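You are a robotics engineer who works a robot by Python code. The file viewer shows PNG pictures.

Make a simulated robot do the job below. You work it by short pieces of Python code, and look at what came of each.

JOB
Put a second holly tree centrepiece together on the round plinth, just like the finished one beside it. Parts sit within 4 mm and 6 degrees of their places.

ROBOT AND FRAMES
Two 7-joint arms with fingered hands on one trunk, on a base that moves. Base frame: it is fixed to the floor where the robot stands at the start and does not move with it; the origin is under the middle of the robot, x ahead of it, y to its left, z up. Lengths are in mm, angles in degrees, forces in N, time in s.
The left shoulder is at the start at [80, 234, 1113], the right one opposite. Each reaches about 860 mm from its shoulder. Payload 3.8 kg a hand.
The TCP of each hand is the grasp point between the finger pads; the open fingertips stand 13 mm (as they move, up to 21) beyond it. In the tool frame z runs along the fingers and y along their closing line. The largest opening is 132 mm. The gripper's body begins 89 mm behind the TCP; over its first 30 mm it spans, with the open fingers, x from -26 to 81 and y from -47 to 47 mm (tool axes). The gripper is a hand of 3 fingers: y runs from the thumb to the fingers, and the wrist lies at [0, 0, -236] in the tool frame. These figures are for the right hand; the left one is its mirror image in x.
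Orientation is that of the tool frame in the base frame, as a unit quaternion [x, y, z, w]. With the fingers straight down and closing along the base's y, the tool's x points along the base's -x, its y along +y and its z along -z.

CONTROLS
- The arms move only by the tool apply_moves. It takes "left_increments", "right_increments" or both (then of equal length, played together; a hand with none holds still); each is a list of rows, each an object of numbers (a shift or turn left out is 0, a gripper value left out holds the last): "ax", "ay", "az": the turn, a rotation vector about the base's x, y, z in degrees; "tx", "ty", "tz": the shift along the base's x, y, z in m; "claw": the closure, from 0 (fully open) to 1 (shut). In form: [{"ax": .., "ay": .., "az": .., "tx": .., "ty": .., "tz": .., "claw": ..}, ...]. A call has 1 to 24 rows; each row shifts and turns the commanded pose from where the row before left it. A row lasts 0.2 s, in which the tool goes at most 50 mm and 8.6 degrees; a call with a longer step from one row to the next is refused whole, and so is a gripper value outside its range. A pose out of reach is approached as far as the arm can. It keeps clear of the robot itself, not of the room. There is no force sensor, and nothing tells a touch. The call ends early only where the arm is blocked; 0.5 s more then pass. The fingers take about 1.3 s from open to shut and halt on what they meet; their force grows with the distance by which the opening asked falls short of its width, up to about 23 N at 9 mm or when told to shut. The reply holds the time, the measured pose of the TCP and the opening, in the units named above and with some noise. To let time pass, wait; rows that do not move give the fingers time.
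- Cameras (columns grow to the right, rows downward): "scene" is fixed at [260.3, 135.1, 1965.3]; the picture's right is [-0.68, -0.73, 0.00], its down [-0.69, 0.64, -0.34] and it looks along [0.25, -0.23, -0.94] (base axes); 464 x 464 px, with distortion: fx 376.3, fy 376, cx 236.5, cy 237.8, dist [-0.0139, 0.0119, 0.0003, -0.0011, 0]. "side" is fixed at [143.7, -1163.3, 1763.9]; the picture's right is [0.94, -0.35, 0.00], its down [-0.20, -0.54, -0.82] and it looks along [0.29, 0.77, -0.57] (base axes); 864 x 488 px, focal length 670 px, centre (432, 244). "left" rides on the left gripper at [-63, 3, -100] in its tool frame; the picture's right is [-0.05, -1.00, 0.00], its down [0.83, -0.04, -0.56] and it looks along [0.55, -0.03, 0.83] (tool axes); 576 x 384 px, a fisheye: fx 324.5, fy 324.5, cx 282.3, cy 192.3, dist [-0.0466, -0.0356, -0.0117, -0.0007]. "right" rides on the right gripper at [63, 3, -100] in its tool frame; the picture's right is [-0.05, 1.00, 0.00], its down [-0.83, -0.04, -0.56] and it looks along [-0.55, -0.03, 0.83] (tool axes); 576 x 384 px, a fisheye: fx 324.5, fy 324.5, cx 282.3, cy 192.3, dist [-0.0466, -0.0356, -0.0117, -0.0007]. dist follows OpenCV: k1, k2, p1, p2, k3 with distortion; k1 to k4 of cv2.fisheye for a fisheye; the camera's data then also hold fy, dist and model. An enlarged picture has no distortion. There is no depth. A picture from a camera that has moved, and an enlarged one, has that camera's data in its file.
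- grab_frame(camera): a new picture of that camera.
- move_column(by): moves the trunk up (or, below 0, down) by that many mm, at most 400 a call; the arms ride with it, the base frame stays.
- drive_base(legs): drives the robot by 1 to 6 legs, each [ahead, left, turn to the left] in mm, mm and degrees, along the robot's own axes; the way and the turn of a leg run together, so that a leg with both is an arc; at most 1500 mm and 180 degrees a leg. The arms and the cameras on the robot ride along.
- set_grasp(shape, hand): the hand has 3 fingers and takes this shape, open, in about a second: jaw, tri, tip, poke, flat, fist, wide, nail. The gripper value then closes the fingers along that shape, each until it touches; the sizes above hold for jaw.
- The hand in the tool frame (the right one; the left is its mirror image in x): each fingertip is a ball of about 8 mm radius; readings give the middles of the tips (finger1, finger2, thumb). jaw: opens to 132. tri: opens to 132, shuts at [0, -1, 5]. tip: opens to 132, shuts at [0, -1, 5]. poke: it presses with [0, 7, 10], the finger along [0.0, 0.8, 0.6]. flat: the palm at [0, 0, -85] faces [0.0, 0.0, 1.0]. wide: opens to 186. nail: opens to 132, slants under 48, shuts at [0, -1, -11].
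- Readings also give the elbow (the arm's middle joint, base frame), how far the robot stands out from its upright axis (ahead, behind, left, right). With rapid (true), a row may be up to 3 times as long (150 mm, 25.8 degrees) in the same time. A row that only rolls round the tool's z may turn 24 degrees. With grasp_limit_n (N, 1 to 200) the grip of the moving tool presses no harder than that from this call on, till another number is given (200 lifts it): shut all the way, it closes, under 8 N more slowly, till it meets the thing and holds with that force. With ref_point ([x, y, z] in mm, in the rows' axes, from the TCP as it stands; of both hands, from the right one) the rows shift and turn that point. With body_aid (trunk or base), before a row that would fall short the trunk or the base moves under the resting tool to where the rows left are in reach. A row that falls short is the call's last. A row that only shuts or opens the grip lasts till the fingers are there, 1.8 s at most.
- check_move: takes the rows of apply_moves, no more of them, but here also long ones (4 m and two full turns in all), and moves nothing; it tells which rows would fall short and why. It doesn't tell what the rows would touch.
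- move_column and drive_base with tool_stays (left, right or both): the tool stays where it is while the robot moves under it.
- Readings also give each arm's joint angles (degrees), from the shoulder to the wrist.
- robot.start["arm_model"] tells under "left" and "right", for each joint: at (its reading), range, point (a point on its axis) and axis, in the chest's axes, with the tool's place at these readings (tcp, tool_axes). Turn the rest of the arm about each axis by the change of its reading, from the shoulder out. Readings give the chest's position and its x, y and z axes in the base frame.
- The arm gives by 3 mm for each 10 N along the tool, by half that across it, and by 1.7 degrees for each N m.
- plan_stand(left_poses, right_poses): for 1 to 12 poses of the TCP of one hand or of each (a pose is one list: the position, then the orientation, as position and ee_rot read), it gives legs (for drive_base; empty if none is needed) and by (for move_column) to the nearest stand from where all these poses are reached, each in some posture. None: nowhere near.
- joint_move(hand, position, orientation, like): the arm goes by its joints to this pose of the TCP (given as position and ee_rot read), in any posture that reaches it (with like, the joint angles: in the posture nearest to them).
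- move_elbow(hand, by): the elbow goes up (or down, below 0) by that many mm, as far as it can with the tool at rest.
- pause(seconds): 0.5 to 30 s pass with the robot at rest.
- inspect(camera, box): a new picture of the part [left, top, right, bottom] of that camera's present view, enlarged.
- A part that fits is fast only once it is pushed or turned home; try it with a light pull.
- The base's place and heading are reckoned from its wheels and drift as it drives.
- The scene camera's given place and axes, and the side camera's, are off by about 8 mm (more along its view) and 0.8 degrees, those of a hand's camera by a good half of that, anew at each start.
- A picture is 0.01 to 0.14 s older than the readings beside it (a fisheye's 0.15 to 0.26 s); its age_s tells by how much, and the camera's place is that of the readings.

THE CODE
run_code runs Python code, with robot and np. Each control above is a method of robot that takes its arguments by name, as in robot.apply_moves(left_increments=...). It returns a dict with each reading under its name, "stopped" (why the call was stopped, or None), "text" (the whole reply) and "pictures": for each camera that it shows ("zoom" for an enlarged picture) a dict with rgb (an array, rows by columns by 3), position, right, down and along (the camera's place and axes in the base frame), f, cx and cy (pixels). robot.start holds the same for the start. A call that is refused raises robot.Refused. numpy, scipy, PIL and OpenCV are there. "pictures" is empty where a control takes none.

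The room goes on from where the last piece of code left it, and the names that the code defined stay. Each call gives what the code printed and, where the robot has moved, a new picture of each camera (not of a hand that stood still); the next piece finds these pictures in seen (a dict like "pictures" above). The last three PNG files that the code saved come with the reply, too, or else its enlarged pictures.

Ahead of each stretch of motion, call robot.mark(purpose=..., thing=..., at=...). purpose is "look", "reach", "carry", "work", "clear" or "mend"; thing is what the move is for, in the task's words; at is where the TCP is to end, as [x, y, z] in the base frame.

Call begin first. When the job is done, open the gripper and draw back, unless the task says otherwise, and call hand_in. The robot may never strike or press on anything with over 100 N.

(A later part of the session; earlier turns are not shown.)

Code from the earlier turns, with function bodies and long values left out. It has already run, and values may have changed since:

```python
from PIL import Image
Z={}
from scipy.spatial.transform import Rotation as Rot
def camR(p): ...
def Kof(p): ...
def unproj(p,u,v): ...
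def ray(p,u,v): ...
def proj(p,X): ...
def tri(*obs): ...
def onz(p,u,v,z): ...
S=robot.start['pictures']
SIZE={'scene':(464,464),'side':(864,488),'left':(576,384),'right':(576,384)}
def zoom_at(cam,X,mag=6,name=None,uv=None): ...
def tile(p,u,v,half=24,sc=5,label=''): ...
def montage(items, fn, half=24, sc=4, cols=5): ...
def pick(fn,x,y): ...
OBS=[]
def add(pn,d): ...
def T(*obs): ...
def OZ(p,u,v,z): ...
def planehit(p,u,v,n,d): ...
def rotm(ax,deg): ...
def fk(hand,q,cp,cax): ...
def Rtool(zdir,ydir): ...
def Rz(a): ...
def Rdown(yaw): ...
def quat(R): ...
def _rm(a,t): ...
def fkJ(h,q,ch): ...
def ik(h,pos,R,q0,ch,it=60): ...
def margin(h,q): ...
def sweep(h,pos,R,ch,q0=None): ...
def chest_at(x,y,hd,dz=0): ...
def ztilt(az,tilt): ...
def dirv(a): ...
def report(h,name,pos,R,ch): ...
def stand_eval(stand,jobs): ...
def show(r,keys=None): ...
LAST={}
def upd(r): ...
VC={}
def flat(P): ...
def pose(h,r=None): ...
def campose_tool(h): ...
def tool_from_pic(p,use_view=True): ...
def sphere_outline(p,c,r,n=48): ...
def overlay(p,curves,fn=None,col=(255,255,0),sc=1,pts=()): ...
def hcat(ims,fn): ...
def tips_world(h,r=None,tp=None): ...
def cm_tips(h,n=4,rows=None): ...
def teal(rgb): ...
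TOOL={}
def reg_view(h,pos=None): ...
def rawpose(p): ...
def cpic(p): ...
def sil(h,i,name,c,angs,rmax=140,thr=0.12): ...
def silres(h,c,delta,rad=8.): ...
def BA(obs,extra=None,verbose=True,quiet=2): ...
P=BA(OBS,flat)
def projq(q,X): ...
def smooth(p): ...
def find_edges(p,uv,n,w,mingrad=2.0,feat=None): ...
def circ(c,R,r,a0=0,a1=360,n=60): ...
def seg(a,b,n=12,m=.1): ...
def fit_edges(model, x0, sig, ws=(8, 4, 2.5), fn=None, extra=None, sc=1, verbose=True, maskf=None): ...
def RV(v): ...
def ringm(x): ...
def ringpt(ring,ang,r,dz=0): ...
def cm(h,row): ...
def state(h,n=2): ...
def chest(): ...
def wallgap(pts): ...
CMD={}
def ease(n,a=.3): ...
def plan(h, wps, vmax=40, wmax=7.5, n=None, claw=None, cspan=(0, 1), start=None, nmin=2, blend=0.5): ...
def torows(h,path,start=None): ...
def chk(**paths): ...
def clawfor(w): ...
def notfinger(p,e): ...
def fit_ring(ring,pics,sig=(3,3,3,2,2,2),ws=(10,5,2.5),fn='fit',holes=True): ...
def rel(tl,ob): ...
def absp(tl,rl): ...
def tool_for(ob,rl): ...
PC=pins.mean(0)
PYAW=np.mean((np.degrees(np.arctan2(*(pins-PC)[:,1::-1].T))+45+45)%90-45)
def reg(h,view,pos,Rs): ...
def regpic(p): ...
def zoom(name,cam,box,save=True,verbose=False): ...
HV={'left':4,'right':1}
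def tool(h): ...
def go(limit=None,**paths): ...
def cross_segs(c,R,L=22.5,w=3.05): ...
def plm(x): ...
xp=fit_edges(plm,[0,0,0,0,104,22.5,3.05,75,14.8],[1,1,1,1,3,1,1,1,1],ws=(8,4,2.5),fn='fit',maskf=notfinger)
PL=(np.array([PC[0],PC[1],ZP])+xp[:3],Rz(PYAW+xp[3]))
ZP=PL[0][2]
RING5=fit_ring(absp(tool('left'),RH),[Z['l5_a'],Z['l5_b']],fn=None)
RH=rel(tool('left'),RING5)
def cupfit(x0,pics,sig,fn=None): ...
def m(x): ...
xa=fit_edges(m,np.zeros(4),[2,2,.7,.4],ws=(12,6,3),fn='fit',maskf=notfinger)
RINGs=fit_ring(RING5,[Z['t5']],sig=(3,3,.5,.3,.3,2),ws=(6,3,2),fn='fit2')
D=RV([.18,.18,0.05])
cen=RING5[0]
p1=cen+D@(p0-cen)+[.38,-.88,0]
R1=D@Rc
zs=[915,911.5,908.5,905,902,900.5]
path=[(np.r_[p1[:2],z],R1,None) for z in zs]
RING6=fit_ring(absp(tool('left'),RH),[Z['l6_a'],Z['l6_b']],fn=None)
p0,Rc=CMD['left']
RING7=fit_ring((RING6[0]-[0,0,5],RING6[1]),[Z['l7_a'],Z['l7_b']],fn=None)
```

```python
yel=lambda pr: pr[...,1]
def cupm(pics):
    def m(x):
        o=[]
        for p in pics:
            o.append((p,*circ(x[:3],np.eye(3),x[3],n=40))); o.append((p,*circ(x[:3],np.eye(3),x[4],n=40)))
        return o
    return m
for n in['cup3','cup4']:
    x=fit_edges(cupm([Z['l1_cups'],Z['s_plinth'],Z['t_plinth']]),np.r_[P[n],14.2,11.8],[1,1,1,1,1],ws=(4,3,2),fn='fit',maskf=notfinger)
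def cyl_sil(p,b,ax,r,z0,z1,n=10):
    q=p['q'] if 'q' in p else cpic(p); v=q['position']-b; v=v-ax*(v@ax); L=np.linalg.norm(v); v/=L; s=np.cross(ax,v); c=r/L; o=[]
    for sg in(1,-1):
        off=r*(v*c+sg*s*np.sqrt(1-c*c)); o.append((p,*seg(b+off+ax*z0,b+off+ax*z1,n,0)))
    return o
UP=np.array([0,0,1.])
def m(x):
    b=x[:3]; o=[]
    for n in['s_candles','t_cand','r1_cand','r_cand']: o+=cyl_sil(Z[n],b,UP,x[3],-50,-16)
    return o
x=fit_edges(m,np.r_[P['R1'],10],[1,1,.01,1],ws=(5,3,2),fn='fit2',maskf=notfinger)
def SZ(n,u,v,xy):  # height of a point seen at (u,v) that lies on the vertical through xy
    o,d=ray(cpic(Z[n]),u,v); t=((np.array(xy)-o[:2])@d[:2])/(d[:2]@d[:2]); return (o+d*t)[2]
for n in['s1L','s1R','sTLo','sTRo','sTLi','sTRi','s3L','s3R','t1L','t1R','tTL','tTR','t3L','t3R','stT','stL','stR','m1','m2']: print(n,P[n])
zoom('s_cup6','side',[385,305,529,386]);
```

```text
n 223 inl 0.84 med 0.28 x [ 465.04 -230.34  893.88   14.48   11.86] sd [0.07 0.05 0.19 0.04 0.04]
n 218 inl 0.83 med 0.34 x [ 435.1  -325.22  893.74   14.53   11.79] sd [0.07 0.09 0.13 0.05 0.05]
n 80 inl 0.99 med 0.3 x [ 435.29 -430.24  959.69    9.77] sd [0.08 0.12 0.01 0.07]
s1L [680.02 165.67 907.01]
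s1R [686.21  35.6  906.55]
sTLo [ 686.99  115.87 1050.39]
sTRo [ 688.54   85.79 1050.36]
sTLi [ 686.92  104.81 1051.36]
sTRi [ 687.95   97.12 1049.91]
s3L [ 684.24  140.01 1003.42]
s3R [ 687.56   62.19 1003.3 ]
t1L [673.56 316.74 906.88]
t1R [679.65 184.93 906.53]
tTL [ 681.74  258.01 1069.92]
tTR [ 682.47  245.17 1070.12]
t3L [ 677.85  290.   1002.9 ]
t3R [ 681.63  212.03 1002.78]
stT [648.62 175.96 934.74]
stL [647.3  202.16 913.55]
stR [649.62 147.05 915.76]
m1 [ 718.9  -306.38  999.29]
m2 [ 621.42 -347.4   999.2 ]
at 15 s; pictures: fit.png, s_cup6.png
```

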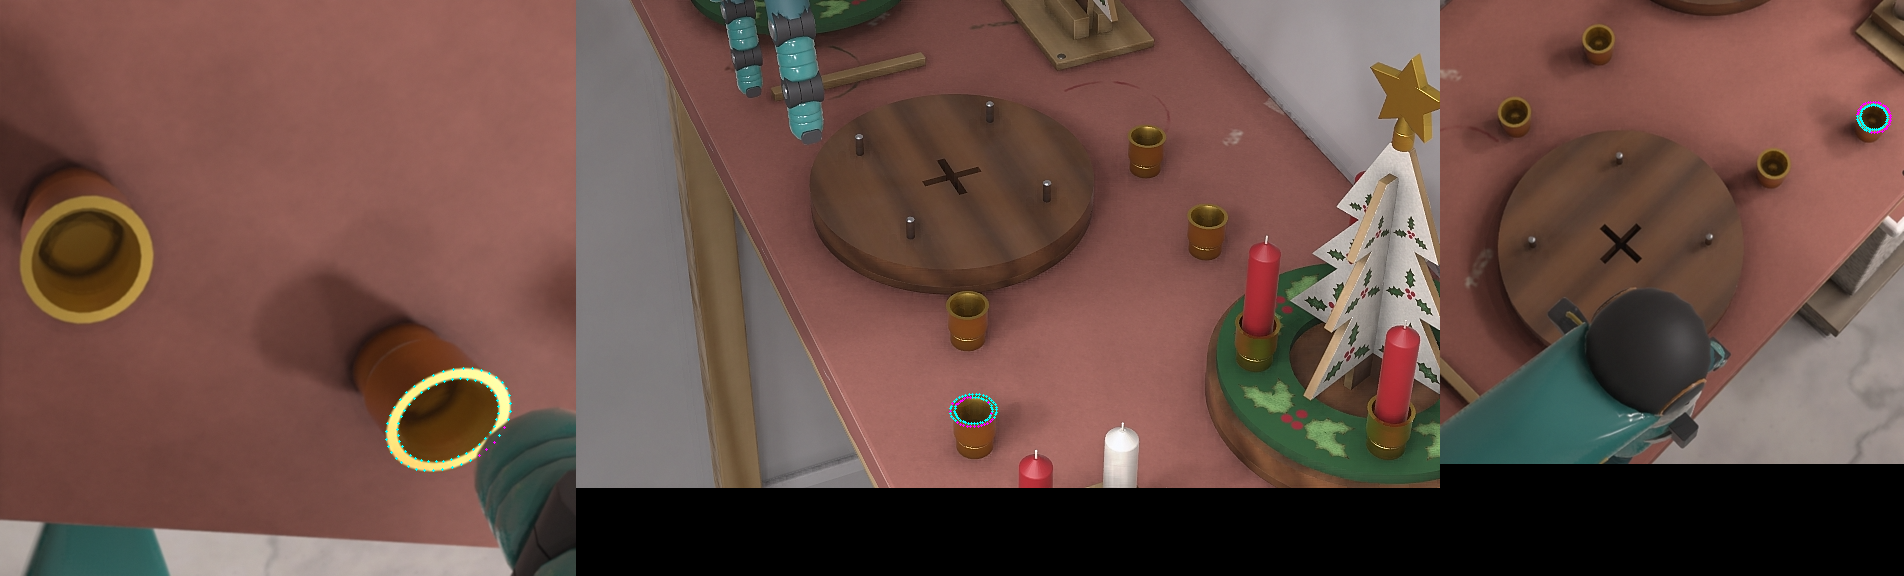

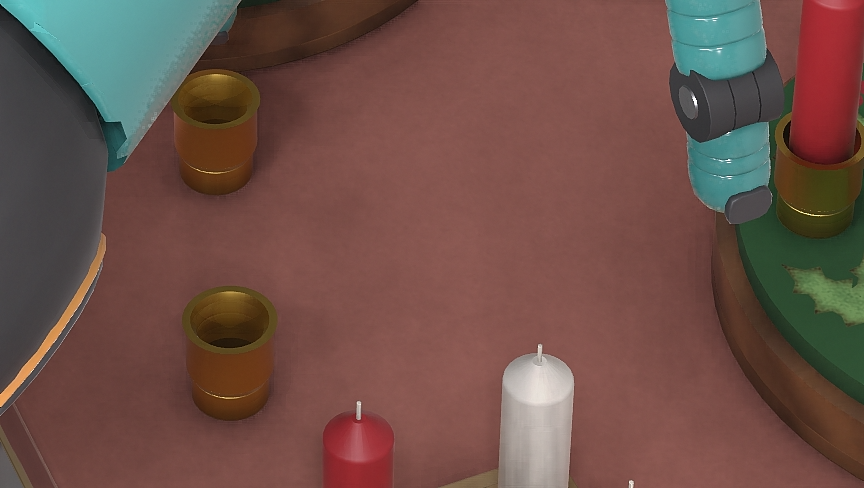

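```python
CUPS={'cup4':np.array([435.1,-325.2,893.8]),'cup3':np.array([465.0,-230.3,893.8]),'cup1':P['cup1']+[-.5,-.3,-.7],'cup2':P['cup2']+[-.5,-.3,-.7]}
RC=Rdown(182.4)
def cup_tcp(c,R=RC): return c+[0,0,-4.5]-R[:,1]*1.6
RS_=Rdown(182.7)
sh_hover=np.array([690.5,100.9,1085])
p0,Rc=CMD['left']
pl=plan('left',[(p0+[0,0,75],Rc),([610,20,1095],Rdown(140)),(sh_hover,RS_)],vmax=40,wmax=8.3,claw=clawfor(36),cspan=(.4,.9))
g=cup_tcp(CUPS['cup4'])
pr=plan('right',[(g+[0,-10,140],Rdown(165)),(g+[0,0,34],RC)],n=len(pl),claw=clawfor(46),cspan=(.1,.8))
chk(left=pl,right=pr)
for h,pp in[('left',pl),('right',pr)]:
    print(h,max(np.linalg.norm([w['tx'],w['ty'],w['tz']]) for w in torows(h,pp)),max(np.linalg.norm([w['ax'],w['ay'],w['az']]) for w in torows(h,pp)))
print([int(np.linalg.norm((a[0]-b[0])[:2])) for a,b in zip(pl,pr)])
```

```text
[17, 17] right hand would fall short: row 14, 15, 16 (row 14: joint 2 at its end (1 is at the shoulder); short by 11.0 mm and 2.0 degrees; another posture of the arm reaches the last pose; with body_aid the robot looks for a place from which the rows are in reach)
left 0.03595296400854873 8.134901
right 0.03203240356264263 6.007995046251453
[340, 331, 327, 332, 343, 355, 367, 380, 394, 408, 423, 433, 445, 458, 476, 489, 495]
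at 15 s; pictures: scene, side
```

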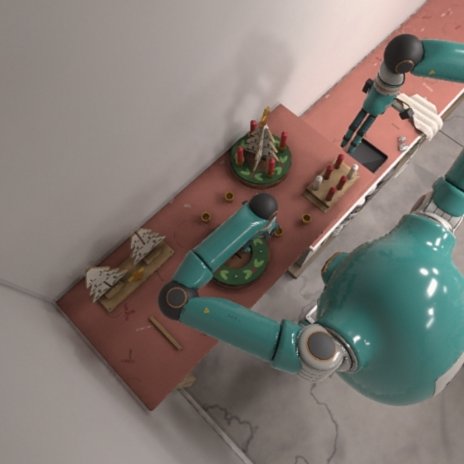

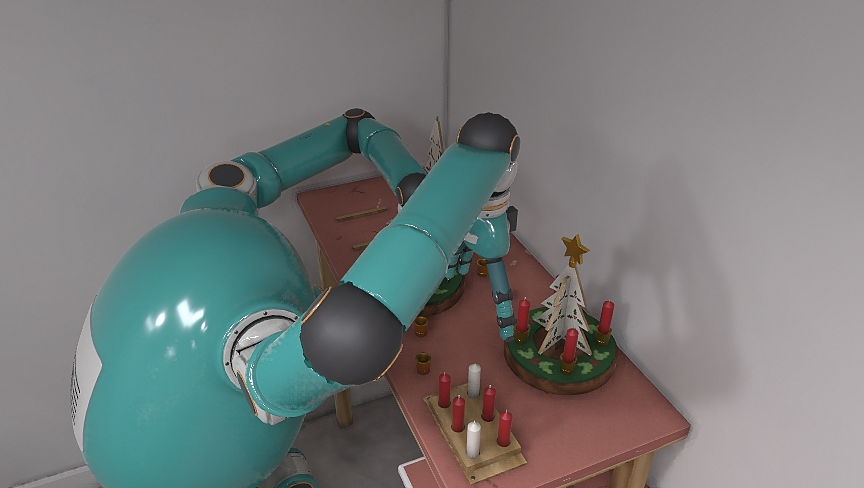

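```python
PINS={k:PL[0]+PL[1]@dirv(a)*75 for k,a in[('A',-45),('B',45),('D',135),('C',-135)]}; print(PINS)
def W(p,z,R=RC): return (np.array([p[0],p[1],z]),R,None)
c=CUPS
seq1=[W((540,-260),1040,Rdown(150)),W(c['cup2'],930),W(c['cup2'],889),W(c['cup2'],950),W(PINS['A'],922),W(c['cup1'],950),W(c['cup1'],889),W(PINS['B'],950),W(PINS['B'],922),W(c['cup3'],960),W(c['cup3'],889),W(PINS['D'],950),W(c['cup4'],960),W(c['cup4'],889),W(PINS['C'],950),W(PINS['C'],922)]
chk(right=seq1)
seq2=[W((470,-300),1040,Rdown(150)),W(c['cup3'],930),W(c['cup3'],889),W(PINS['D'],950),W(c['cup4'],960),W(c['cup4'],889)]
chk(right=seq2)
for nm,p,z in[('cup4',c['cup4'],925),('cup2',c['cup2'],925)]:
    s=sweep('right',[p[0],p[1],z],RC,chest(),q0=LAST['right_joint angles'])
    print(nm)
    for q,pts in sorted(s,key=lambda x:x[1][3][0])[::3]:
        if q[5]>0: print(q.round(0),pts[3].round(0))
```

```text
{'A': array([ 560.64, -136.47,  886.59]), 'B': array([556.12, -30.5 , 886.59]), 'D': array([450.15, -35.01, 886.59]), 'C': array([ 454.67, -140.98,  886.59])}
[16] right hand would fall short: row 1, 2, 3, 4, 5, 6, 7, 8, 9, 10, 11, 12, 13, 14, 15, 16 (row 1: joint 2 at its end (1 is at the shoulder); short by 120.0 mm and 23.0 degrees; the last pose is in reach with the trunk moved by -200.0 mm; with body_aid the robot looks for a place from which the rows are in reach)
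[6] right hand would fall short: row 1, 2, 3, 4, 5, 6 (row 1: joint 2 at its end (1 is at the shoulder); short by 52.0 mm and 12.0 degrees; another posture of the arm reaches the last pose; with body_aid the robot looks for a place from which the rows are in reach)
cup4
cup2
at 15 s; pictures: scene, side
```

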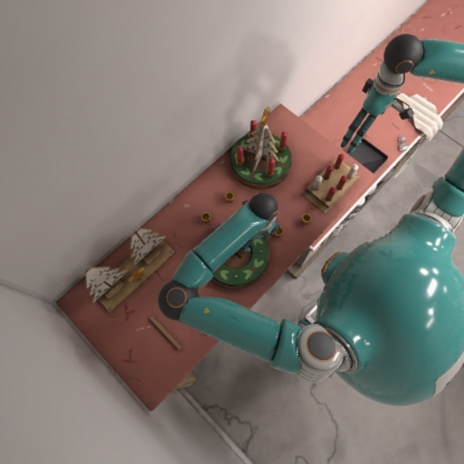

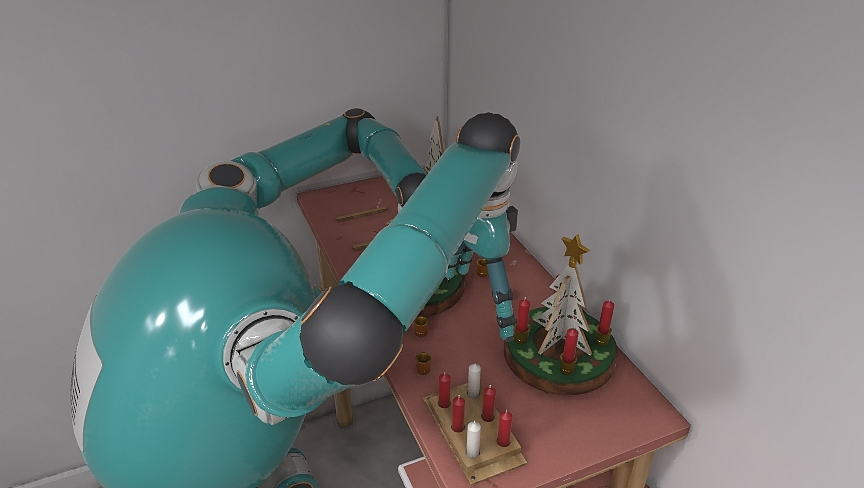

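```python
g=cup_tcp(CUPS['cup4'])
cands={}
for nm,via in dict(a=[([455,-480,1005],Rdown(140)),(g+[0,0,110],Rdown(175))],b=[([500,-500,1010],Rdown(140)),(g+[0,0,110],Rdown(175))],c=[([420,-520,1005],Rdown(140)),(g+[0,0,110],Rdown(175))],d=[([455,-500,1000],Rdown(110)),(g+[0,0,105],Rdown(170))]).items():
    cands[nm]=plan('right',via+[(g+[0,0,34],RC)],n=17,claw=clawfor(46),cspan=(.1,.8))
    print(nm,end=' '); chk(left=pl,right=cands[nm])
    far=[W(c['cup4'],960),W(c['cup3'],960),W(c['cup2'],950),W(c['cup1'],950),W(PINS['B'],950)]
    print(nm,'+far',end=' '); chk(left=pl+[pl[-1]]*5,right=cands[nm]+far)
```

```text
a [17, 17] right hand would fall short: row 14, 15, 17 (row 14: joint 2 at its end (1 is at the shoulder); short by 6.0 mm and 2.0 degrees; another posture of the arm reaches the last pose; with body_aid the robot looks for a place from which the rows are in reach)
a +far [22, 22] right hand would fall short: row 14, 15, 16, 17, 18, 19, 20, 21, 22 (row 14: joint 2 at its end (1 is at the shoulder); short by 6.0 mm and 2.0 degrees; the last pose is in reach with the trunk moved by -200.0 mm; with body_aid the robot looks for a place from which the rows are in reach)
b [17, 17] right hand would fall short: row 14, 15, 17 (row 14: joint 2 at its end (1 is at the shoulder); short by 6.0 mm and 1.0 degrees; another posture of the arm reaches the last pose; with body_aid the robot looks for a place from which the rows are in reach)
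b +far [22, 22] right hand would fall short: row 14, 15, 16, 17, 18, 19, 20, 21, 22 (row 14: joint 2 at its end (1 is at the shoulder); short by 6.0 mm and 1.0 degrees; the last pose is in reach with the trunk moved by -200.0 mm; with body_aid the robot looks for a place from which the rows are in reach)
c [17, 17] right hand would fall short: row 14, 15, 16 (row 14: joint 2 at its end (1 is at the shoulder); short by 4.0 mm and 1.0 degrees; another posture of the arm reaches the last pose; with body_aid the robot looks for a place from which the rows are in reach)
c +far [22, 22] right hand would fall short: row 14, 15, 16, 17, 18, 19, 20, 21, 22 (row 14: joint 2 at its end (1 is at the shoulder); short by 4.0 mm and 1.0 degrees; the last pose is in reach with the trunk moved by -200.0 mm; with body_aid the robot looks for a place from which the rows are in reach)
d [17, 17] right hand would fall short: row 14, 15, 16 (row 14: joint 2 at its end (1 is at the shoulder); short by 4.0 mm and 2.0 degrees; another posture of the arm reaches the last pose; with body_aid the robot looks for a place from which the rows are in reach)
d +far [22, 22] right hand would fall short: row 14, 15, 16, 17, 18, 19, 20, 21, 22 (row 14: joint 2 at its end (1 is at the shoulder); short by 4.0 mm and 2.0 degrees; the last pose is in reach with the trunk moved by -200.0 mm; with body_aid the robot looks for a place from which the rows are in reach)
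at 15 s; pictures: scene, side
```

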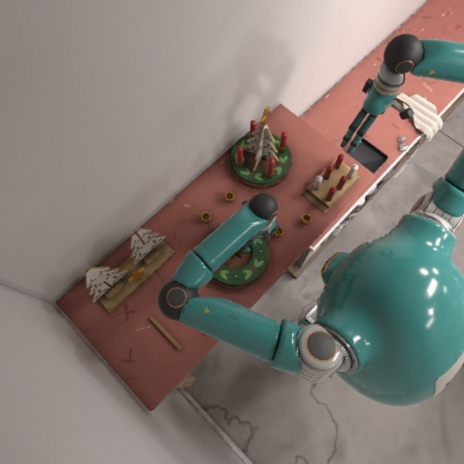

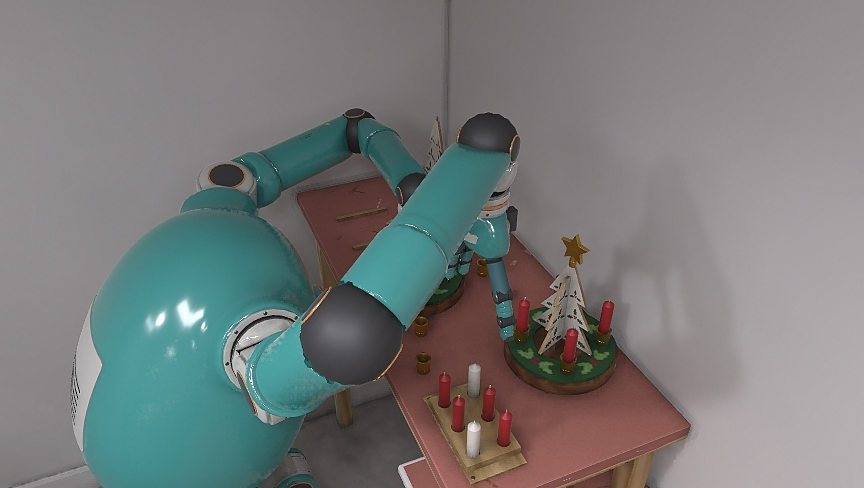

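```python
q0=np.array(LAST['right_joint angles']); ch=chest()
for z,yaw in[(1000,182.4),(980,182.4)]:
  tgt=np.r_[g[:2],z]
  s=[x for x in sweep('right',tgt,Rdown(yaw),ch,q0=[90,55,-50,135,-90,105,100]) if x[0][5]>0 and x[0][1]<100]
  s=sorted(s,key=lambda x:x[1][3][2])
  for q,pts in s[::2]: print(z,q.round(0),pts[3].round(0),margin('right',q).min().round())
q1=min(s,key=lambda x:abs(x[1][3][2]-1190))[0]; print(q1)
for t in np.linspace(0,1,11):
    tcp,R,pts,J=fkJ('right',q0+(q1-q0)*t,ch); print(round(t,1),tcp.round(0),R[:,2],pts[3].round(0),pts[5].round(0))
```

```text
1000 [103.  53. -42. 131. -71. 111. 106.] [ 496. -594. 1121.] 4.0
1000 [108.  58. -49. 132. -69. 105. 103.] [ 488. -607. 1151.] 10.0
1000 [120.  64. -64. 132. -66.  93.  99.] [ 468. -621. 1207.] 12.0
1000 [133.  67. -80. 132. -63.  84.  94.] [ 445. -624. 1256.] 12.0
1000 [147.  67. -96. 132. -60.  75.  89.] [ 420. -617. 1301.] 12.0
1000 [ 160.   65. -112.  132.  -55.   66.   83.] [ 392. -601. 1342.] 10.0
980 [100.  53. -43. 133. -74. 110. 106.] [ 495. -598. 1107.] 5.0
980 [105.  57. -50. 133. -72. 103. 104.] [ 489. -609. 1138.] 11.0
980 [118.  63. -65. 134. -69.  92. 100.] [ 471. -622. 1196.] 10.0
980 [131.  66. -81. 134. -66.  82.  95.] [ 451. -622. 1247.] 10.0
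980 [145.  67. -97. 134. -63.  72.  91.] [ 427. -614. 1293.] 10.0
980 [ 158.   64. -113.  134.  -58.   63.   85.] [ 401. -597. 1336.] 10.0
[117.73  63.44 -65.2  133.58 -69.34  91.94  99.58]
0.0 [ 457. -501. 1164.] [-0.  0. -1.] [ 236. -691. 1332.] [ 457. -502. 1400.]
0.1 [ 461. -529. 1148.] [ 0.02  0.08 -1.  ] [ 228. -723. 1301.] [ 455. -547. 1384.]
0.2 [ 466. -541. 1125.] [ 0.03  0.15 -0.99] [ 232. -749. 1267.] [ 459. -578. 1359.]
0.3 [ 472. -539. 1099.] [ 0.02  0.22 -0.98] [ 247. -766. 1231.] [ 468. -590. 1330.]
0.4 [ 479. -521. 1074.] [-0.01  0.27 -0.96] [ 272. -773. 1199.] [ 481. -585. 1301.]
0.5 [ 484. -492. 1051.] [-0.04  0.29 -0.96] [ 305. -770. 1174.] [ 494. -562. 1276.]
0.6 [ 484. -456. 1032.] [-0.08  0.29 -0.95] [ 343. -757. 1157.] [ 501. -524. 1257.]
0.7 [ 478. -416. 1017.] [-0.1   0.25 -0.96] [ 382. -735. 1151.] [ 501. -476. 1244.]
0.8 [ 467. -379. 1004.] [-0.1   0.19 -0.98] [ 419. -703. 1156.] [ 490. -424. 1235.]
0.9 [ 452. -347.  992.] [-0.07  0.1  -0.99] [ 450. -665. 1172.] [ 468. -372. 1227.]
1.0 [ 437. -325.  980.] [ 0. -0. -1.] [ 471. -622. 1196.] [ 437. -325. 1216.]
at 15 s; pictures: none, as the robot has not moved
```

```python
robot.mark(purpose='reach',thing='short tree half (slot at the top)',at=[690,101,1028])
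r=go(left=pl)
zoom('t8','scene',[197,215,274,292]); zoom('l8','left',[120,40,460,340]);
RING8=fit_ring((PL[0]+[0,0,8],Rz(PYAW-45)),[Z['t8']],sig=(2,2,3,1,1,2),ws=(6,3,2),fn=None,holes=False); print(RING8[0]-PL[0],np.degrees(Rot.from_matrix(RING8[1]).as_rotvec()))
```

```text
left cmd [ 690.5  100.9 1085. ] state-cmd [ 0.08  0.02 -0.21] read-cmd [ 0.4  0.6 -1.3] rot [-0.    0.16  0.05] grip 35.2 
   q [126.8, 62.5, -79.8, 55.9, -77.3, 107.0, 21.8] elbow [414.0, 167.3, 1226.9] tips [[-12.1, 25.8, 6.1], [11.9, 26.9, 6.1], [-0.0, -27.2, 4.0]]
t 18.8 stopped None chest [134.6, -241.2, 1101.9] []
n 200 inl 0.99 med 0.14 x [ 0.29 -0.31 -1.47  0.02 -0.06 -0.  ] sd [0.19 0.17 0.82 0.22 0.22 1.  ]
[ 0.29 -0.31  6.53] [  0.04  -0.05 -42.59]
at 19 s; pictures: scene, left, side, t8.png, l8.png
```

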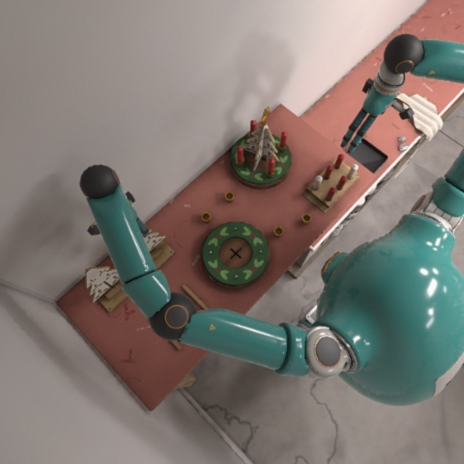

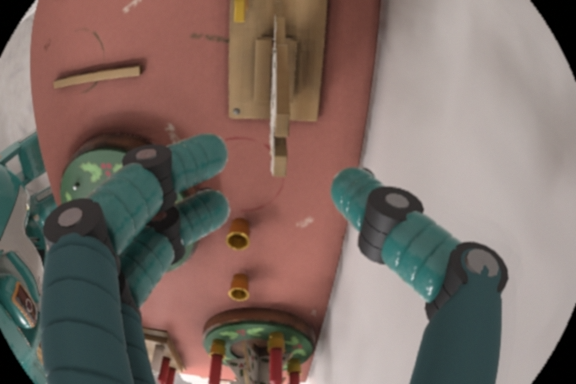

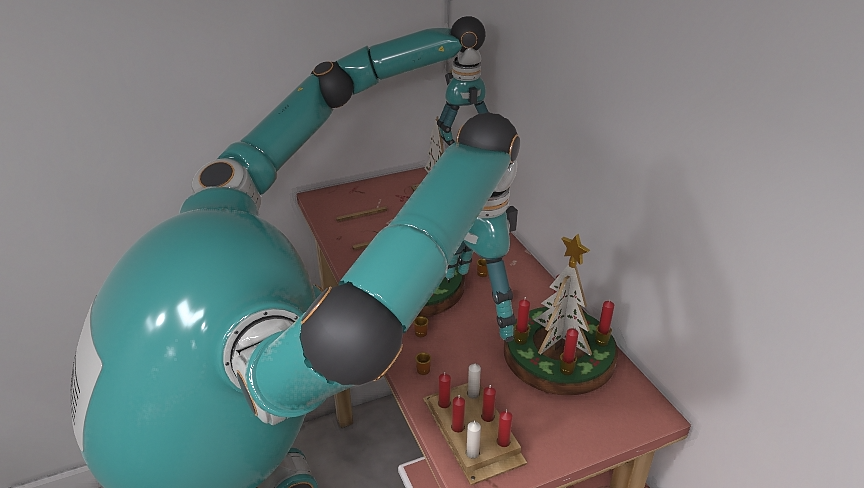

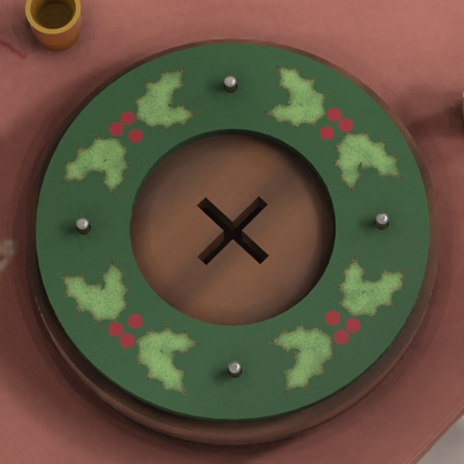

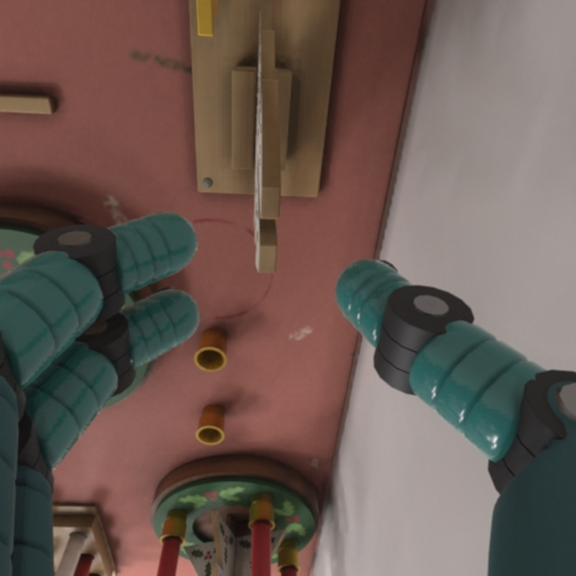

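```python
robot.mark(purpose='reach',thing='first candle cup',at=g.round(1).tolist())
tgt=np.r_[g[:2],1005]
r=upd(robot.joint_move(hand='right',position=tgt.tolist(),orientation=quat(RC),like=[122,64,-66,131,-66,92,99]))
show(r,['right','stopped','chest p'])
ps,A=state('right'); print(ps); CMD['right']=(ps,RC)
dR=np.degrees(Rot.from_matrix(pose('right')[1]@RC.T).as_rotvec()); print(dR)
if r['stopped'] is None and np.linalg.norm(ps-tgt)<5 and np.linalg.norm(dR)<1.5:
    pr=plan('right',[(g+[0,0,34],RC)],n=6,claw=clawfor(47),cspan=(0,.8))
    chk(right=pr); r=go(right=pr)
    zoom('r2_cup','right',[205,60,365,220]); zoom('r2_all','right',[60,0,520,384])
```

```text
stopped None
right_position [436.6, -326.0, 1005.0]
right_ee_rot [0.722, -0.692, 0.0, -0.001]
right_grip_width 131.8
right_shape jaw
right_fingertips [[12.4, 73.9, 4.4], [-12.0, 74.5, 4.7], [0.5, -76.0, 3.7]]
right_joint angles [124.7, 65.3, -67.9, 131.8, -64.4, 90.9, 97.5]
right_elbow [462.5, -622.1, 1220.5]
chest position [134.8, -240.1, 1101.4]
[ 436.67 -325.08 1004.88]
[ 0.08 -0.08  0.03]
[6] every row is in reach
right cmd [ 436.7  -325.13  923.3 ] state-cmd [-0.03  0.05  0.33] read-cmd [-0.4  -0.17  0.  ] rot [ 0.24 -0.08 -0.13] grip 54.3 
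   q [115.4, 63.0, -73.8, 137.0, -78.1, 85.1, 101.1] elbow [479.3, -620.2, 1174.2] tips [[11.9, 31.9, 4.8], [-12.1, 32.0, 4.9], [0.1, -36.1, 3.9]]
t 24.4 stopped None chest [134.9, -240.0, 1101.4] []
at 24 s; pictures: scene, right, side, r2_cup.png, r2_all.png
```

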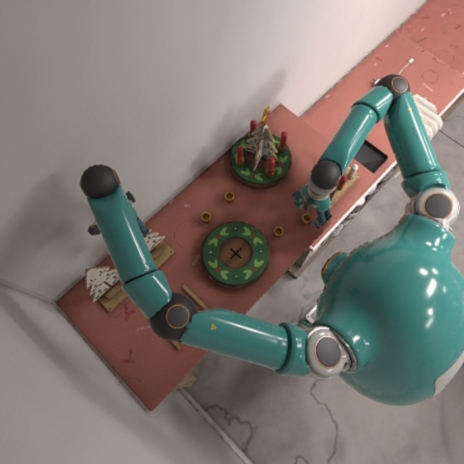

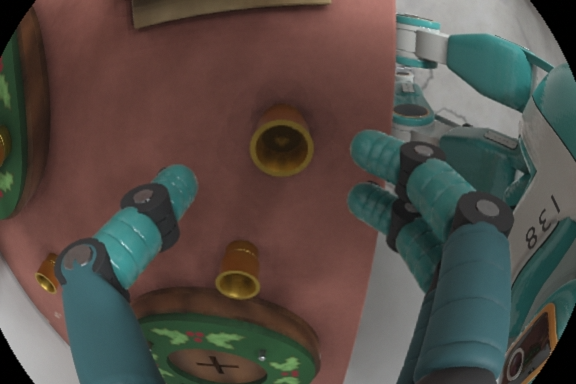

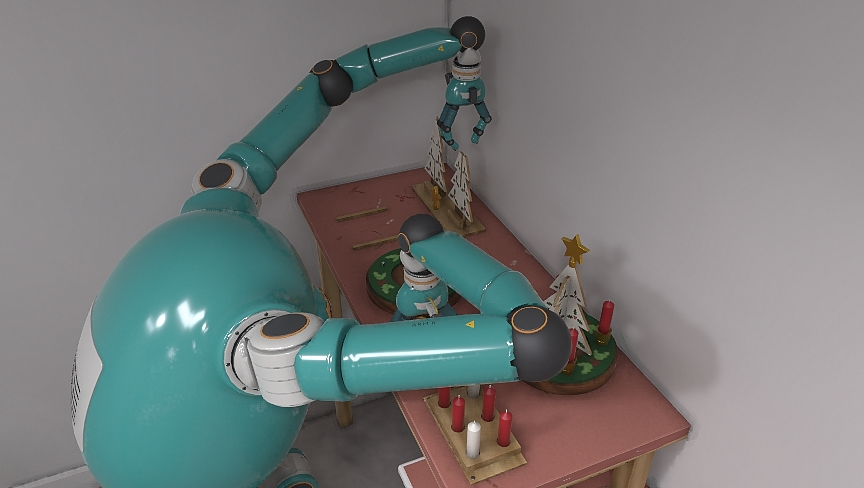

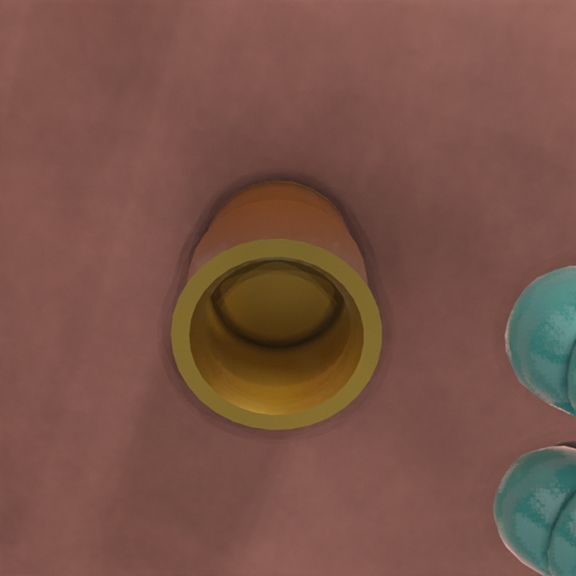

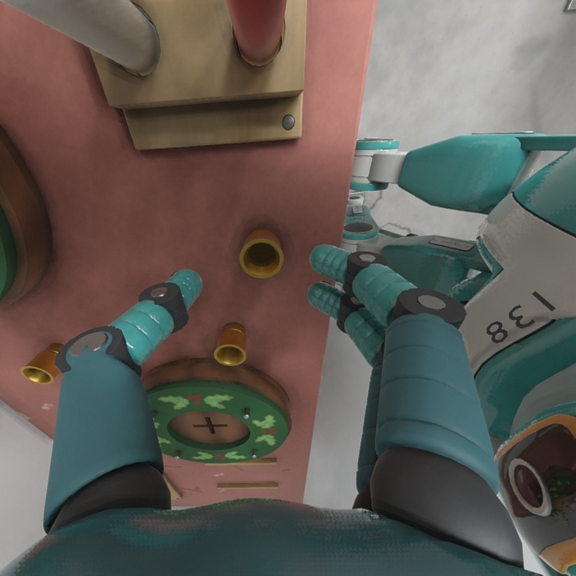

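```python
def fit_rim(c0,pics,sig=(3,3,3),ws=(10,5,2.5),fn=None,tilt=0,verbose=True,R0=np.eye(3)):
    def m(x):
        R=RV([x[3],x[4],0])@R0; return [(p,*circ(x[:3],R,r,n=48)) for p in pics for r in(14.5,11.85)]
    x=fit_edges(m,np.r_[c0,0,0],list(sig)+[tilt or 1e-3]*2,ws=ws,fn=fn,maskf=notfinger,verbose=verbose)
    return x[:3],RV([x[3],x[4],0])@R0
def zat(name,cam,X,half):
    u,v=proj(cpic_full(cam),X)[0]; W_,H_=SIZE[cam]
    return zoom(name,cam,[max(u-half,0),max(v-half,0),min(u+half,W_),min(v+half,H_)],save=False)
def cpic_full(cam):
    p=dict(S[cam]); p['cam']=cam; p['view']=HV.get(cam,0); return cpic(p)
def rim_obs(name,p,c0,ws=(10,5,2.5)):
    c1,_=fit_rim(c0,[p],ws=ws); u,v=projq(cpic(p),c1[None])[0]
    OBS[:]=[o for o in OBS if not(o[0]==name and o[1]['cam']==p['cam'] and (o[1]['view']==p['view'] or p['cam'] in('scene','side')))]
    OBS.append((name,p,u,v)); return c1
rim_obs('cup4',Z['r2_cup'],CUPS['cup4'],ws=(12,6,3))
rim_obs('cup3',zat('r2_c3','right',CUPS['cup3'],45),CUPS['cup3'],ws=(12,6,3))
for n in['cup3','cup4']: rim_obs(n,Z['l1_cups'],CUPS[n],ws=(5,3,2)); rim_obs(n,Z['s_cup6'],CUPS[n],ws=(3,2))
zoom('t_cups12','scene',[180,170,257,247],save=False); zoom('t_cups34','scene',[250,185,327,262],save=False)
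for n in['cup1','cup2']: rim_obs(n,Z['t_cups12'],CUPS[n],ws=(2.5,2)); rim_obs(n,Z['s_plinth'],CUPS[n],ws=(2.5,2))
rim_obs('cup3',Z['t_cups34'],CUPS['cup3'],ws=(2.5,2))
zat('r2_pl','right',PL[0]+[0,0,5],75); zat('l8_cups','left',(CUPS['cup1']+CUPS['cup2'])/2,50); zat('l8_top','left',[690,101,1050],50)
for n in['r2_pl','l8_cups','l8_top']: Image.fromarray(Z[n]['rgb']).save(n+'.png')
```

```text
n 58 inl 0.43 med 1.57 x [ 435.12 -324.41  893.43   -0.      0.  ] sd [0.06 0.26 0.48 0.   0.  ]
n 45 inl 0.42 med 1.58 x [ 464.82 -229.78  893.82   -0.      0.  ] sd [0.11 0.53 0.45 0.   0.  ]
n 96 inl 1.0 med 0.1 x [ 465.03 -230.32  893.91    0.      0.  ] sd [0.13 0.07 0.34 0.   0.  ]
n 89 inl 0.93 med 0.24 x [ 465.27 -230.74  893.7     0.      0.  ] sd [0.42 1.14 1.09 0.   0.  ]
n 93 inl 0.99 med 0.26 x [ 435.08 -325.2   893.73    0.      0.  ] sd [0.23 0.3  0.44 0.   0.  ]
n 96 inl 1.0 med 0.24 x [ 435.47 -325.75  893.76    0.     -0.  ] sd [0.39 1.07 1.14 0.   0.  ]
n 96 inl 1.0 med 0.07 x [656.69 -99.77 893.68   0.     0.  ] sd [0.53 0.32 1.38 0.   0.  ]
n 79 inl 0.63 med 0.24 x [ 656.57 -100.31  893.75   -0.      0.  ] sd [0.56 1.1  0.92 0.   0.  ]
n 96 inl 1.0 med 0.09 x [ 657.89 -202.33  893.55    0.      0.  ] sd [0.54 0.46 1.39 0.   0.  ]
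n 79 inl 0.7 med 0.17 x [ 657.91 -202.59  893.59   -0.      0.  ] sd [0.59 1.05 0.97 0.   0.  ]
n 96 inl 1.0 med 0.1 x [ 464.99 -230.6   893.74    0.      0.  ] sd [0.29 0.48 1.36 0.   0.  ]
at 24 s; pictures: r2_pl.png, l8_cups.png, l8_top.png
```

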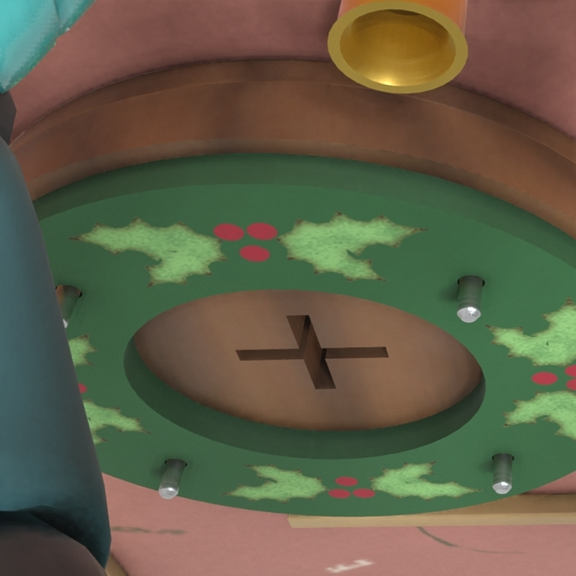

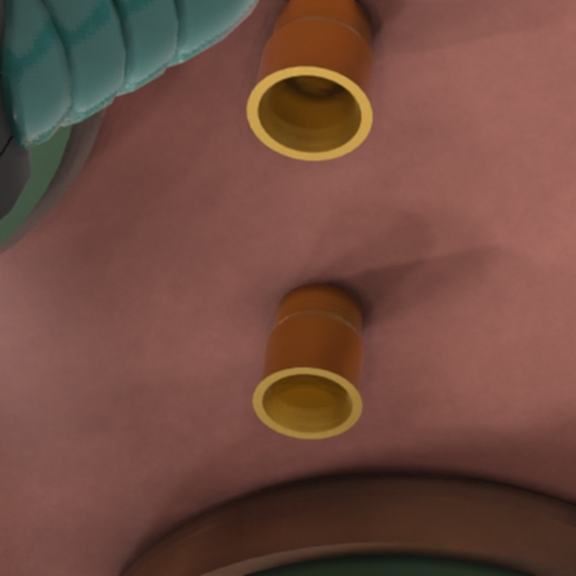

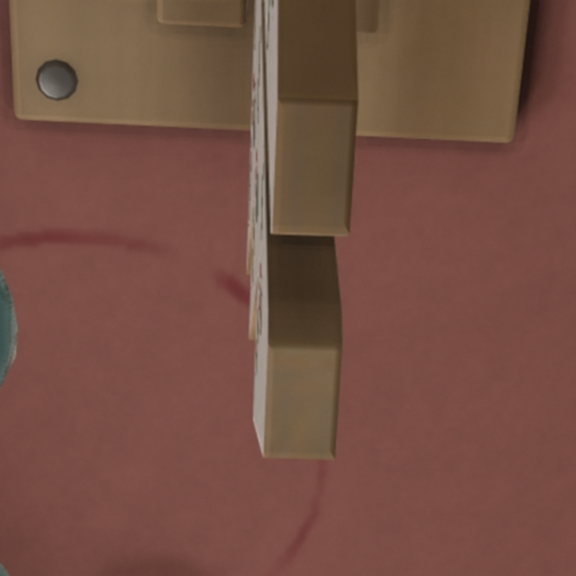

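```python
def gradmag(p):
    if '_g' not in p:
        im=smooth(p); gy,gx=np.gradient(im,axis=(0,1)); p['_g']=(gx,gy)
    return p['_g']
def edge_score(p,q,curves,cap=6):
    gx,gy=gradmag(p); X=np.vstack([c[0] for c in curves]); Tn=np.vstack([c[1] for c in curves]); uv=projq(q,X); t=projq(q,X+.2*Tn)-uv; t/=np.linalg.norm(t,axis=1)[:,None]
    H_,W_=gx.shape[:2]; i=np.clip(uv[:,1].astype(int),0,H_-1); j=np.clip(uv[:,0].astype(int),0,W_-1)
    return np.minimum(np.linalg.norm(gx[i,j]*t[:,1:2]-gy[i,j]*t[:,0:1],axis=1),cap).mean()
def coarse(p,curves,rng=5,step=.25,zr=(0,)):
    q=cpic(p); best=(-1,None); X=np.vstack([c[0] for c in curves]); Tn=np.vstack([c[1] for c in curves])
    for dz in zr:
      for dx in np.arange(-rng,rng+.01,step):
        for dy in np.arange(-rng,rng+.01,step):
            d=np.array([dx,dy,dz]); s=edge_score(p,q,[(X+d,Tn)])
            if s>best[0]: best=(s,d)
    return best[1]
def find_rim(c0,p,rng=5,fn=None,tilt=0,sig=(3,3,3)):
    d=coarse(p,[circ(c0,np.eye(3),r,n=40) for r in(14.5,11.85)],rng)
    return fit_rim(c0+d,[p],ws=(5,3,2),fn=fn,tilt=tilt,sig=sig)
def rim_obs(name,p,c0,rng=4):
    c1,_=find_rim(c0,p,rng); u,v=projq(cpic(p),c1[None])[0]
    OBS[:]=[o for o in OBS if not(o[0]==name and o[1]['cam']==p['cam'] and (o[1]['view']==p['view'] or p['cam'] in('scene','side')))]
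    OBS.append((name,p,u,v)); return c1
rim_obs('cup4',Z['r2_cup'],CUPS['cup4']); rim_obs('cup3',Z['r2_c3'],CUPS['cup3'])
for n in['cup1','cup2']: rim_obs(n,Z['l8_cups'],CUPS[n])
add('r2_pl',dict(pinC=(469,313),pinD=(502,487),pinB=(168,492),ym_p=(287,316),ym_m=(309,316),yp_p=(316,389),yp_m=(336,388),xp_m=(236,351),xp_p=(238,361),xm_m=(387,347),xm_p=(388,357)))
add('r2_all',dict(cs2=(289,122)))
add('l8_top',dict(ts1=(57,79),rk1=(19,116),sTLo=(278,99),sTLi=(272,233),sTRi=(267,348),sTRo=(263,458),sTRob=(334,459)))
add('l2_ring',dict(h1=(266.5,129.5))); add('l2_ringb',dict(h4=(256,295)))
add('l5_c',dict(xp_p=(147,157),xp_m=(210,139),yp_p=(95,394),yp_m=(135,450),ym_p=(504,284)))
P=BA(OBS,flat)
for n in['pinA','pinB','pinC','pinD','xm_p','cup1','cup2','cup3','cup4','R1','R2','R5','R6','sTLo','sTRo','peg','rk1']: print(n,P[n])
```

```text
n 96 inl 0.96 med 0.49 x [ 437.77 -324.92  893.58   -0.      0.  ] sd [0.04 0.12 0.25 0.   0.  ]
n 95 inl 0.98 med 0.49 x [ 467.48 -230.15  893.7     0.     -0.  ] sd [0.06 0.27 0.23 0.   0.  ]
n 96 inl 1.0 med 0.1 x [657.75 -99.91 894.62  -0.     0.  ] sd [0.07 0.59 0.63 0.   0.  ]
n 96 inl 1.0 med 0.1 x [ 659.02 -202.38  894.99   -0.      0.  ] sd [0.09 1.02 0.79 0.   0.  ]
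scene [ -0.25  14.69 -17.57   0.3   -0.12   0.68]
side [ -9.87 -10.05  11.92  -0.29   0.39   0.14]
left [ 0.98 -2.4   6.12  0.33  0.08  0.36]
right [ 0.87 -0.64 -2.36 -0.02 -0.47  0.  ]
('right', 0) [-3.76  2.61 -1.24  0.03 -0.15  0.23]
('left', 1) [ 0.57 -0.23 -0.07 -0.01 -0.06  0.07]
('right', 1) [ 0.37 -0.04  0.01 -0.03  0.01 -0.03]
('right', 10) [-0.79 -0.18 -0.12 -0.06  0.07  0.02]
('left', 8) [ 0.23 -0.31  0.07 -0.02 -0.02 -0.02]
('left', 2) [-0.55  0.19  0.15  0.01  0.06 -0.02]
('left', 5) [ 0.13  0.51  0.14  0.04 -0.01 -0.03]
delta [np.float64(1.1009399067985581)] rms 0.71 [('cup4', 'scene', 0, 2.4), ('sTLi', 'scene', 0, 2.2), ('sTRi', 'scene', 0, 2.3), ('rl1', 'scene', 0, 2.3)]
pinA [ 561.61 -136.36  901.9 ]
pinB [557.28 -30.41 901.9 ]
pinC [ 455.78 -141.07  901.89]
pinD [451.3  -35.07 901.94]
xm_p [484.03 -83.99 886.43]
cup1 [ 657.66 -100.14  893.3 ]
cup2 [ 658.79 -202.69  893.32]
cup3 [ 466.15 -230.63  893.34]
cup4 [ 436.43 -325.29  893.34]
R1 [ 435.77 -429.8   959.93]
R2 [ 438.19 -484.79  960.01]
R5 [ 493.22 -482.5   960.  ]
R6 [ 495.53 -537.28  960.11]
sTLo [ 687.88  116.06 1049.42]
sTRo [ 689.16   85.41 1049.96]
peg [ 685.61  250.74 1078.77]
rk1 [643.96  44.35 868.01]
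at 24 s; pictures: none, as the robot has not moved
```

```python
def tool(h):
    p,R=TOOL[(h,HV[h])]; w=VC.get((h,HV[h]))
    if w is None: return p,R
    t,_=campose_tool(h); cpos=p+R@t+w[:3]; R2=RV(w[3:])@R; return cpos-R2@t,R2
def tocmd(h,p): return p+CMD[h][0]-tool(h)[0]
c4,_=find_rim(P['cup4'],Z['r2_cup'],2)
CIH=np.array([0,1.6,-4.5])   # rim centre in the tool frame
g=tocmd('right',c4-RC@CIH); print(g)
path=plan('right',[(g+[0,0,17],RC),(g,RC)],vmax=13)
path+=[(g,RC,1.0)]
r=go(right=path,limit=12)
p=zoom('r3_cup','right',[205,100,365,260])
c,Rc_=find_rim(absp(tool('right'),(CIH,np.eye(3)))[0],p,3,tilt=3,fn='fit'); print(rel(tool('right'),(c,Rc_))[0],Rc_[:,2])
```

```text
n 96 inl 0.96 med 0.49 x [ 436.46 -325.24  893.18   -0.      0.  ] sd [0.04 0.12 0.24 0.   0.  ]
[ 439.02 -324.94  888.54]
right cmd [ 439.02 -324.94  888.54] state-cmd [-0.02  0.1   0.33] read-cmd [ 0.08 -1.26 -1.54] rot [ 0.24 -0.08 -0.13] grip 22.7 
   q [111.1, 61.6, -76.7, 137.1, -84.8, 83.4, 101.6] elbow [482.0, -621.0, 1156.2] tips [[12.2, 18.8, 5.0], [-11.8, 18.8, 5.1], [0.1, -17.8, 3.2]]
t 27.4 stopped None chest [135.0, -240.0, 1101.4] []
n 88 inl 0.94 med 0.56 x [ 437.32 -325.1   893.81   -0.39    0.04] sd [0.04 0.21 0.31 0.4  0.41]
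[ 0.18  1.68 -4.94] [0.   0.01 1.  ]
at 27 s; pictures: scene, right, side, r3_cup.png, fit.png
```

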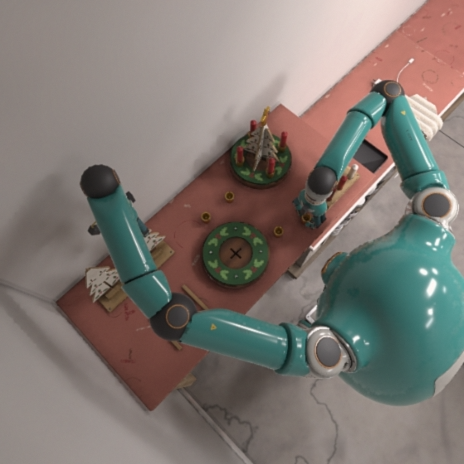

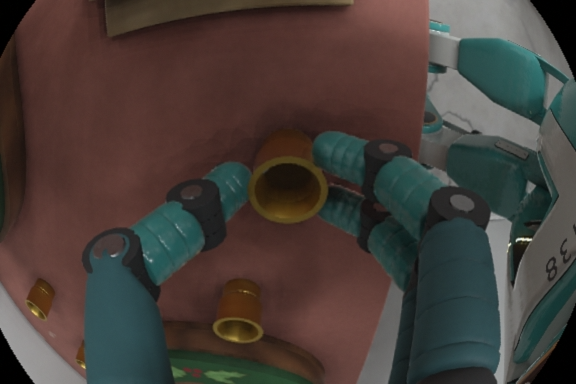

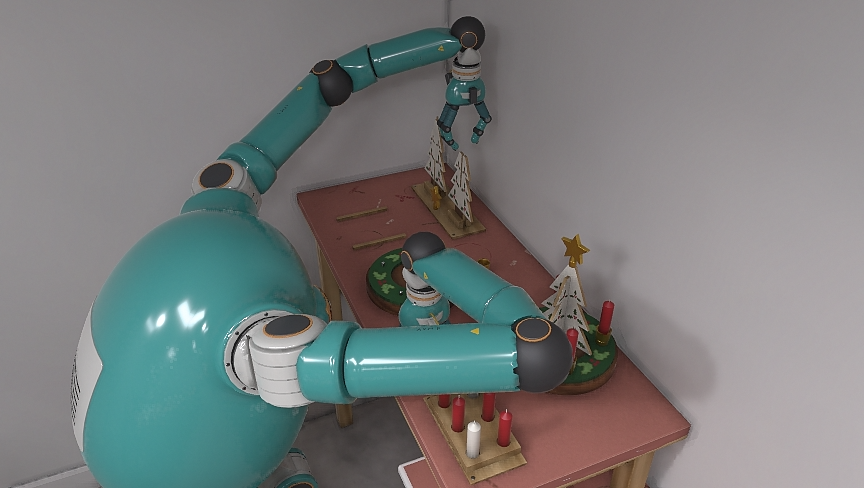

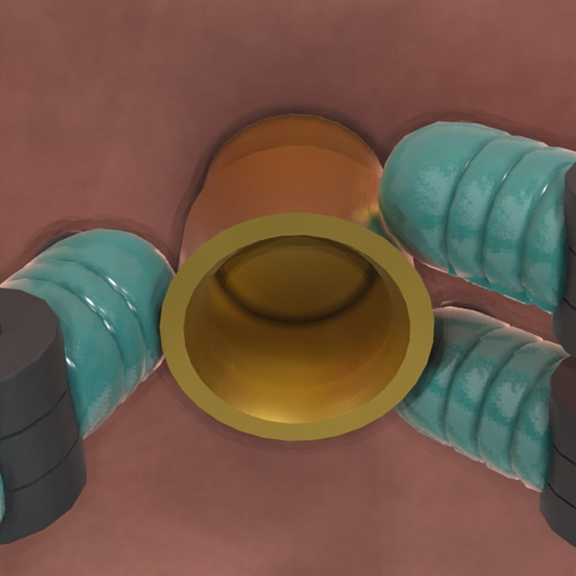

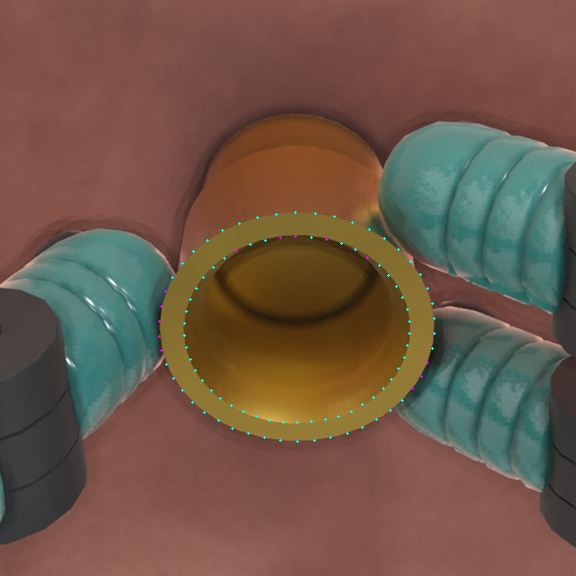

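```python
def basem(x): return [(Z['r3_cup'],*circ(c-Rc_[:,2]*x[0],Rc_,x[1],-150,-30,30))]
xb=fit_edges(basem,[32,12],[2,1],ws=(14,6,3),fn=None)
CUPH,CUPRB=xb
CIH1=rel(tool('right'),(c,Rc_))[0]
PINTOP={k:P['pin'+k].copy() for k in'ABCD'}; ZRING=P['xm_p'][2]+7.7
def carry_path(h,dst,lift,via_z,vmax=38,R=None,lead=0):
    p0,R0=CMD[h]; R=R0 if R is None else R
    return plan(h,[(np.r_[p0[:2],max(via_z,p0[2]+lift)],R0),(np.r_[dst[:2],max(via_z,dst[2]+lead)],R),(dst,R)] if max(via_z,dst[2]+lead)>dst[2]+1 else [(np.r_[p0[:2],max(via_z,p0[2]+lift)],R0),(dst,R)],vmax=vmax)
def cup_hover(pin,cih): return PINTOP[pin]+[0,0,36+CUPH]-RC@cih+[.8,0,0]
hv=cup_hover('D',CIH1)
robot.mark(purpose='carry',thing='first candle cup',at=(hv-[0,0,44]).round(1).tolist())
path=carry_path('right',hv,60,hv[2]); chk(right=path); r=go(right=path)
zoom('r4','right',[195,60,375,240]); zoom('r4_all','right',[60,0,520,384],save=False); zat('r4_pin','right',PINTOP['D'],48); Image.fromarray(Z['r4_pin']['rgb']).save('r4_pin.png')
```

```text
n 30 inl 1.0 med 0.25 x [30.62 11.8 ] sd [0.33 0.11]
[12] every row is in reach
right cmd [453.77 -34.82 963.61] state-cmd [ 0.23 -0.01  0.26] read-cmd [0.53 2.82 1.39] rot [-0.08  0.08 -0.13] grip 21.7 
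   q [132.0, 12.0, -75.3, 79.4, -74.9, 89.9, 97.6] elbow [476.4, -332.7, 1195.3] tips [[12.2, 17.7, 5.2], [-11.8, 17.8, 5.1], [0.1, -17.8, 3.1]]
t 30.2 stopped None chest [137.3, -240.4, 1098.5] []
at 30 s; pictures: scene, right, side, r4.png, r4_pin.png
```

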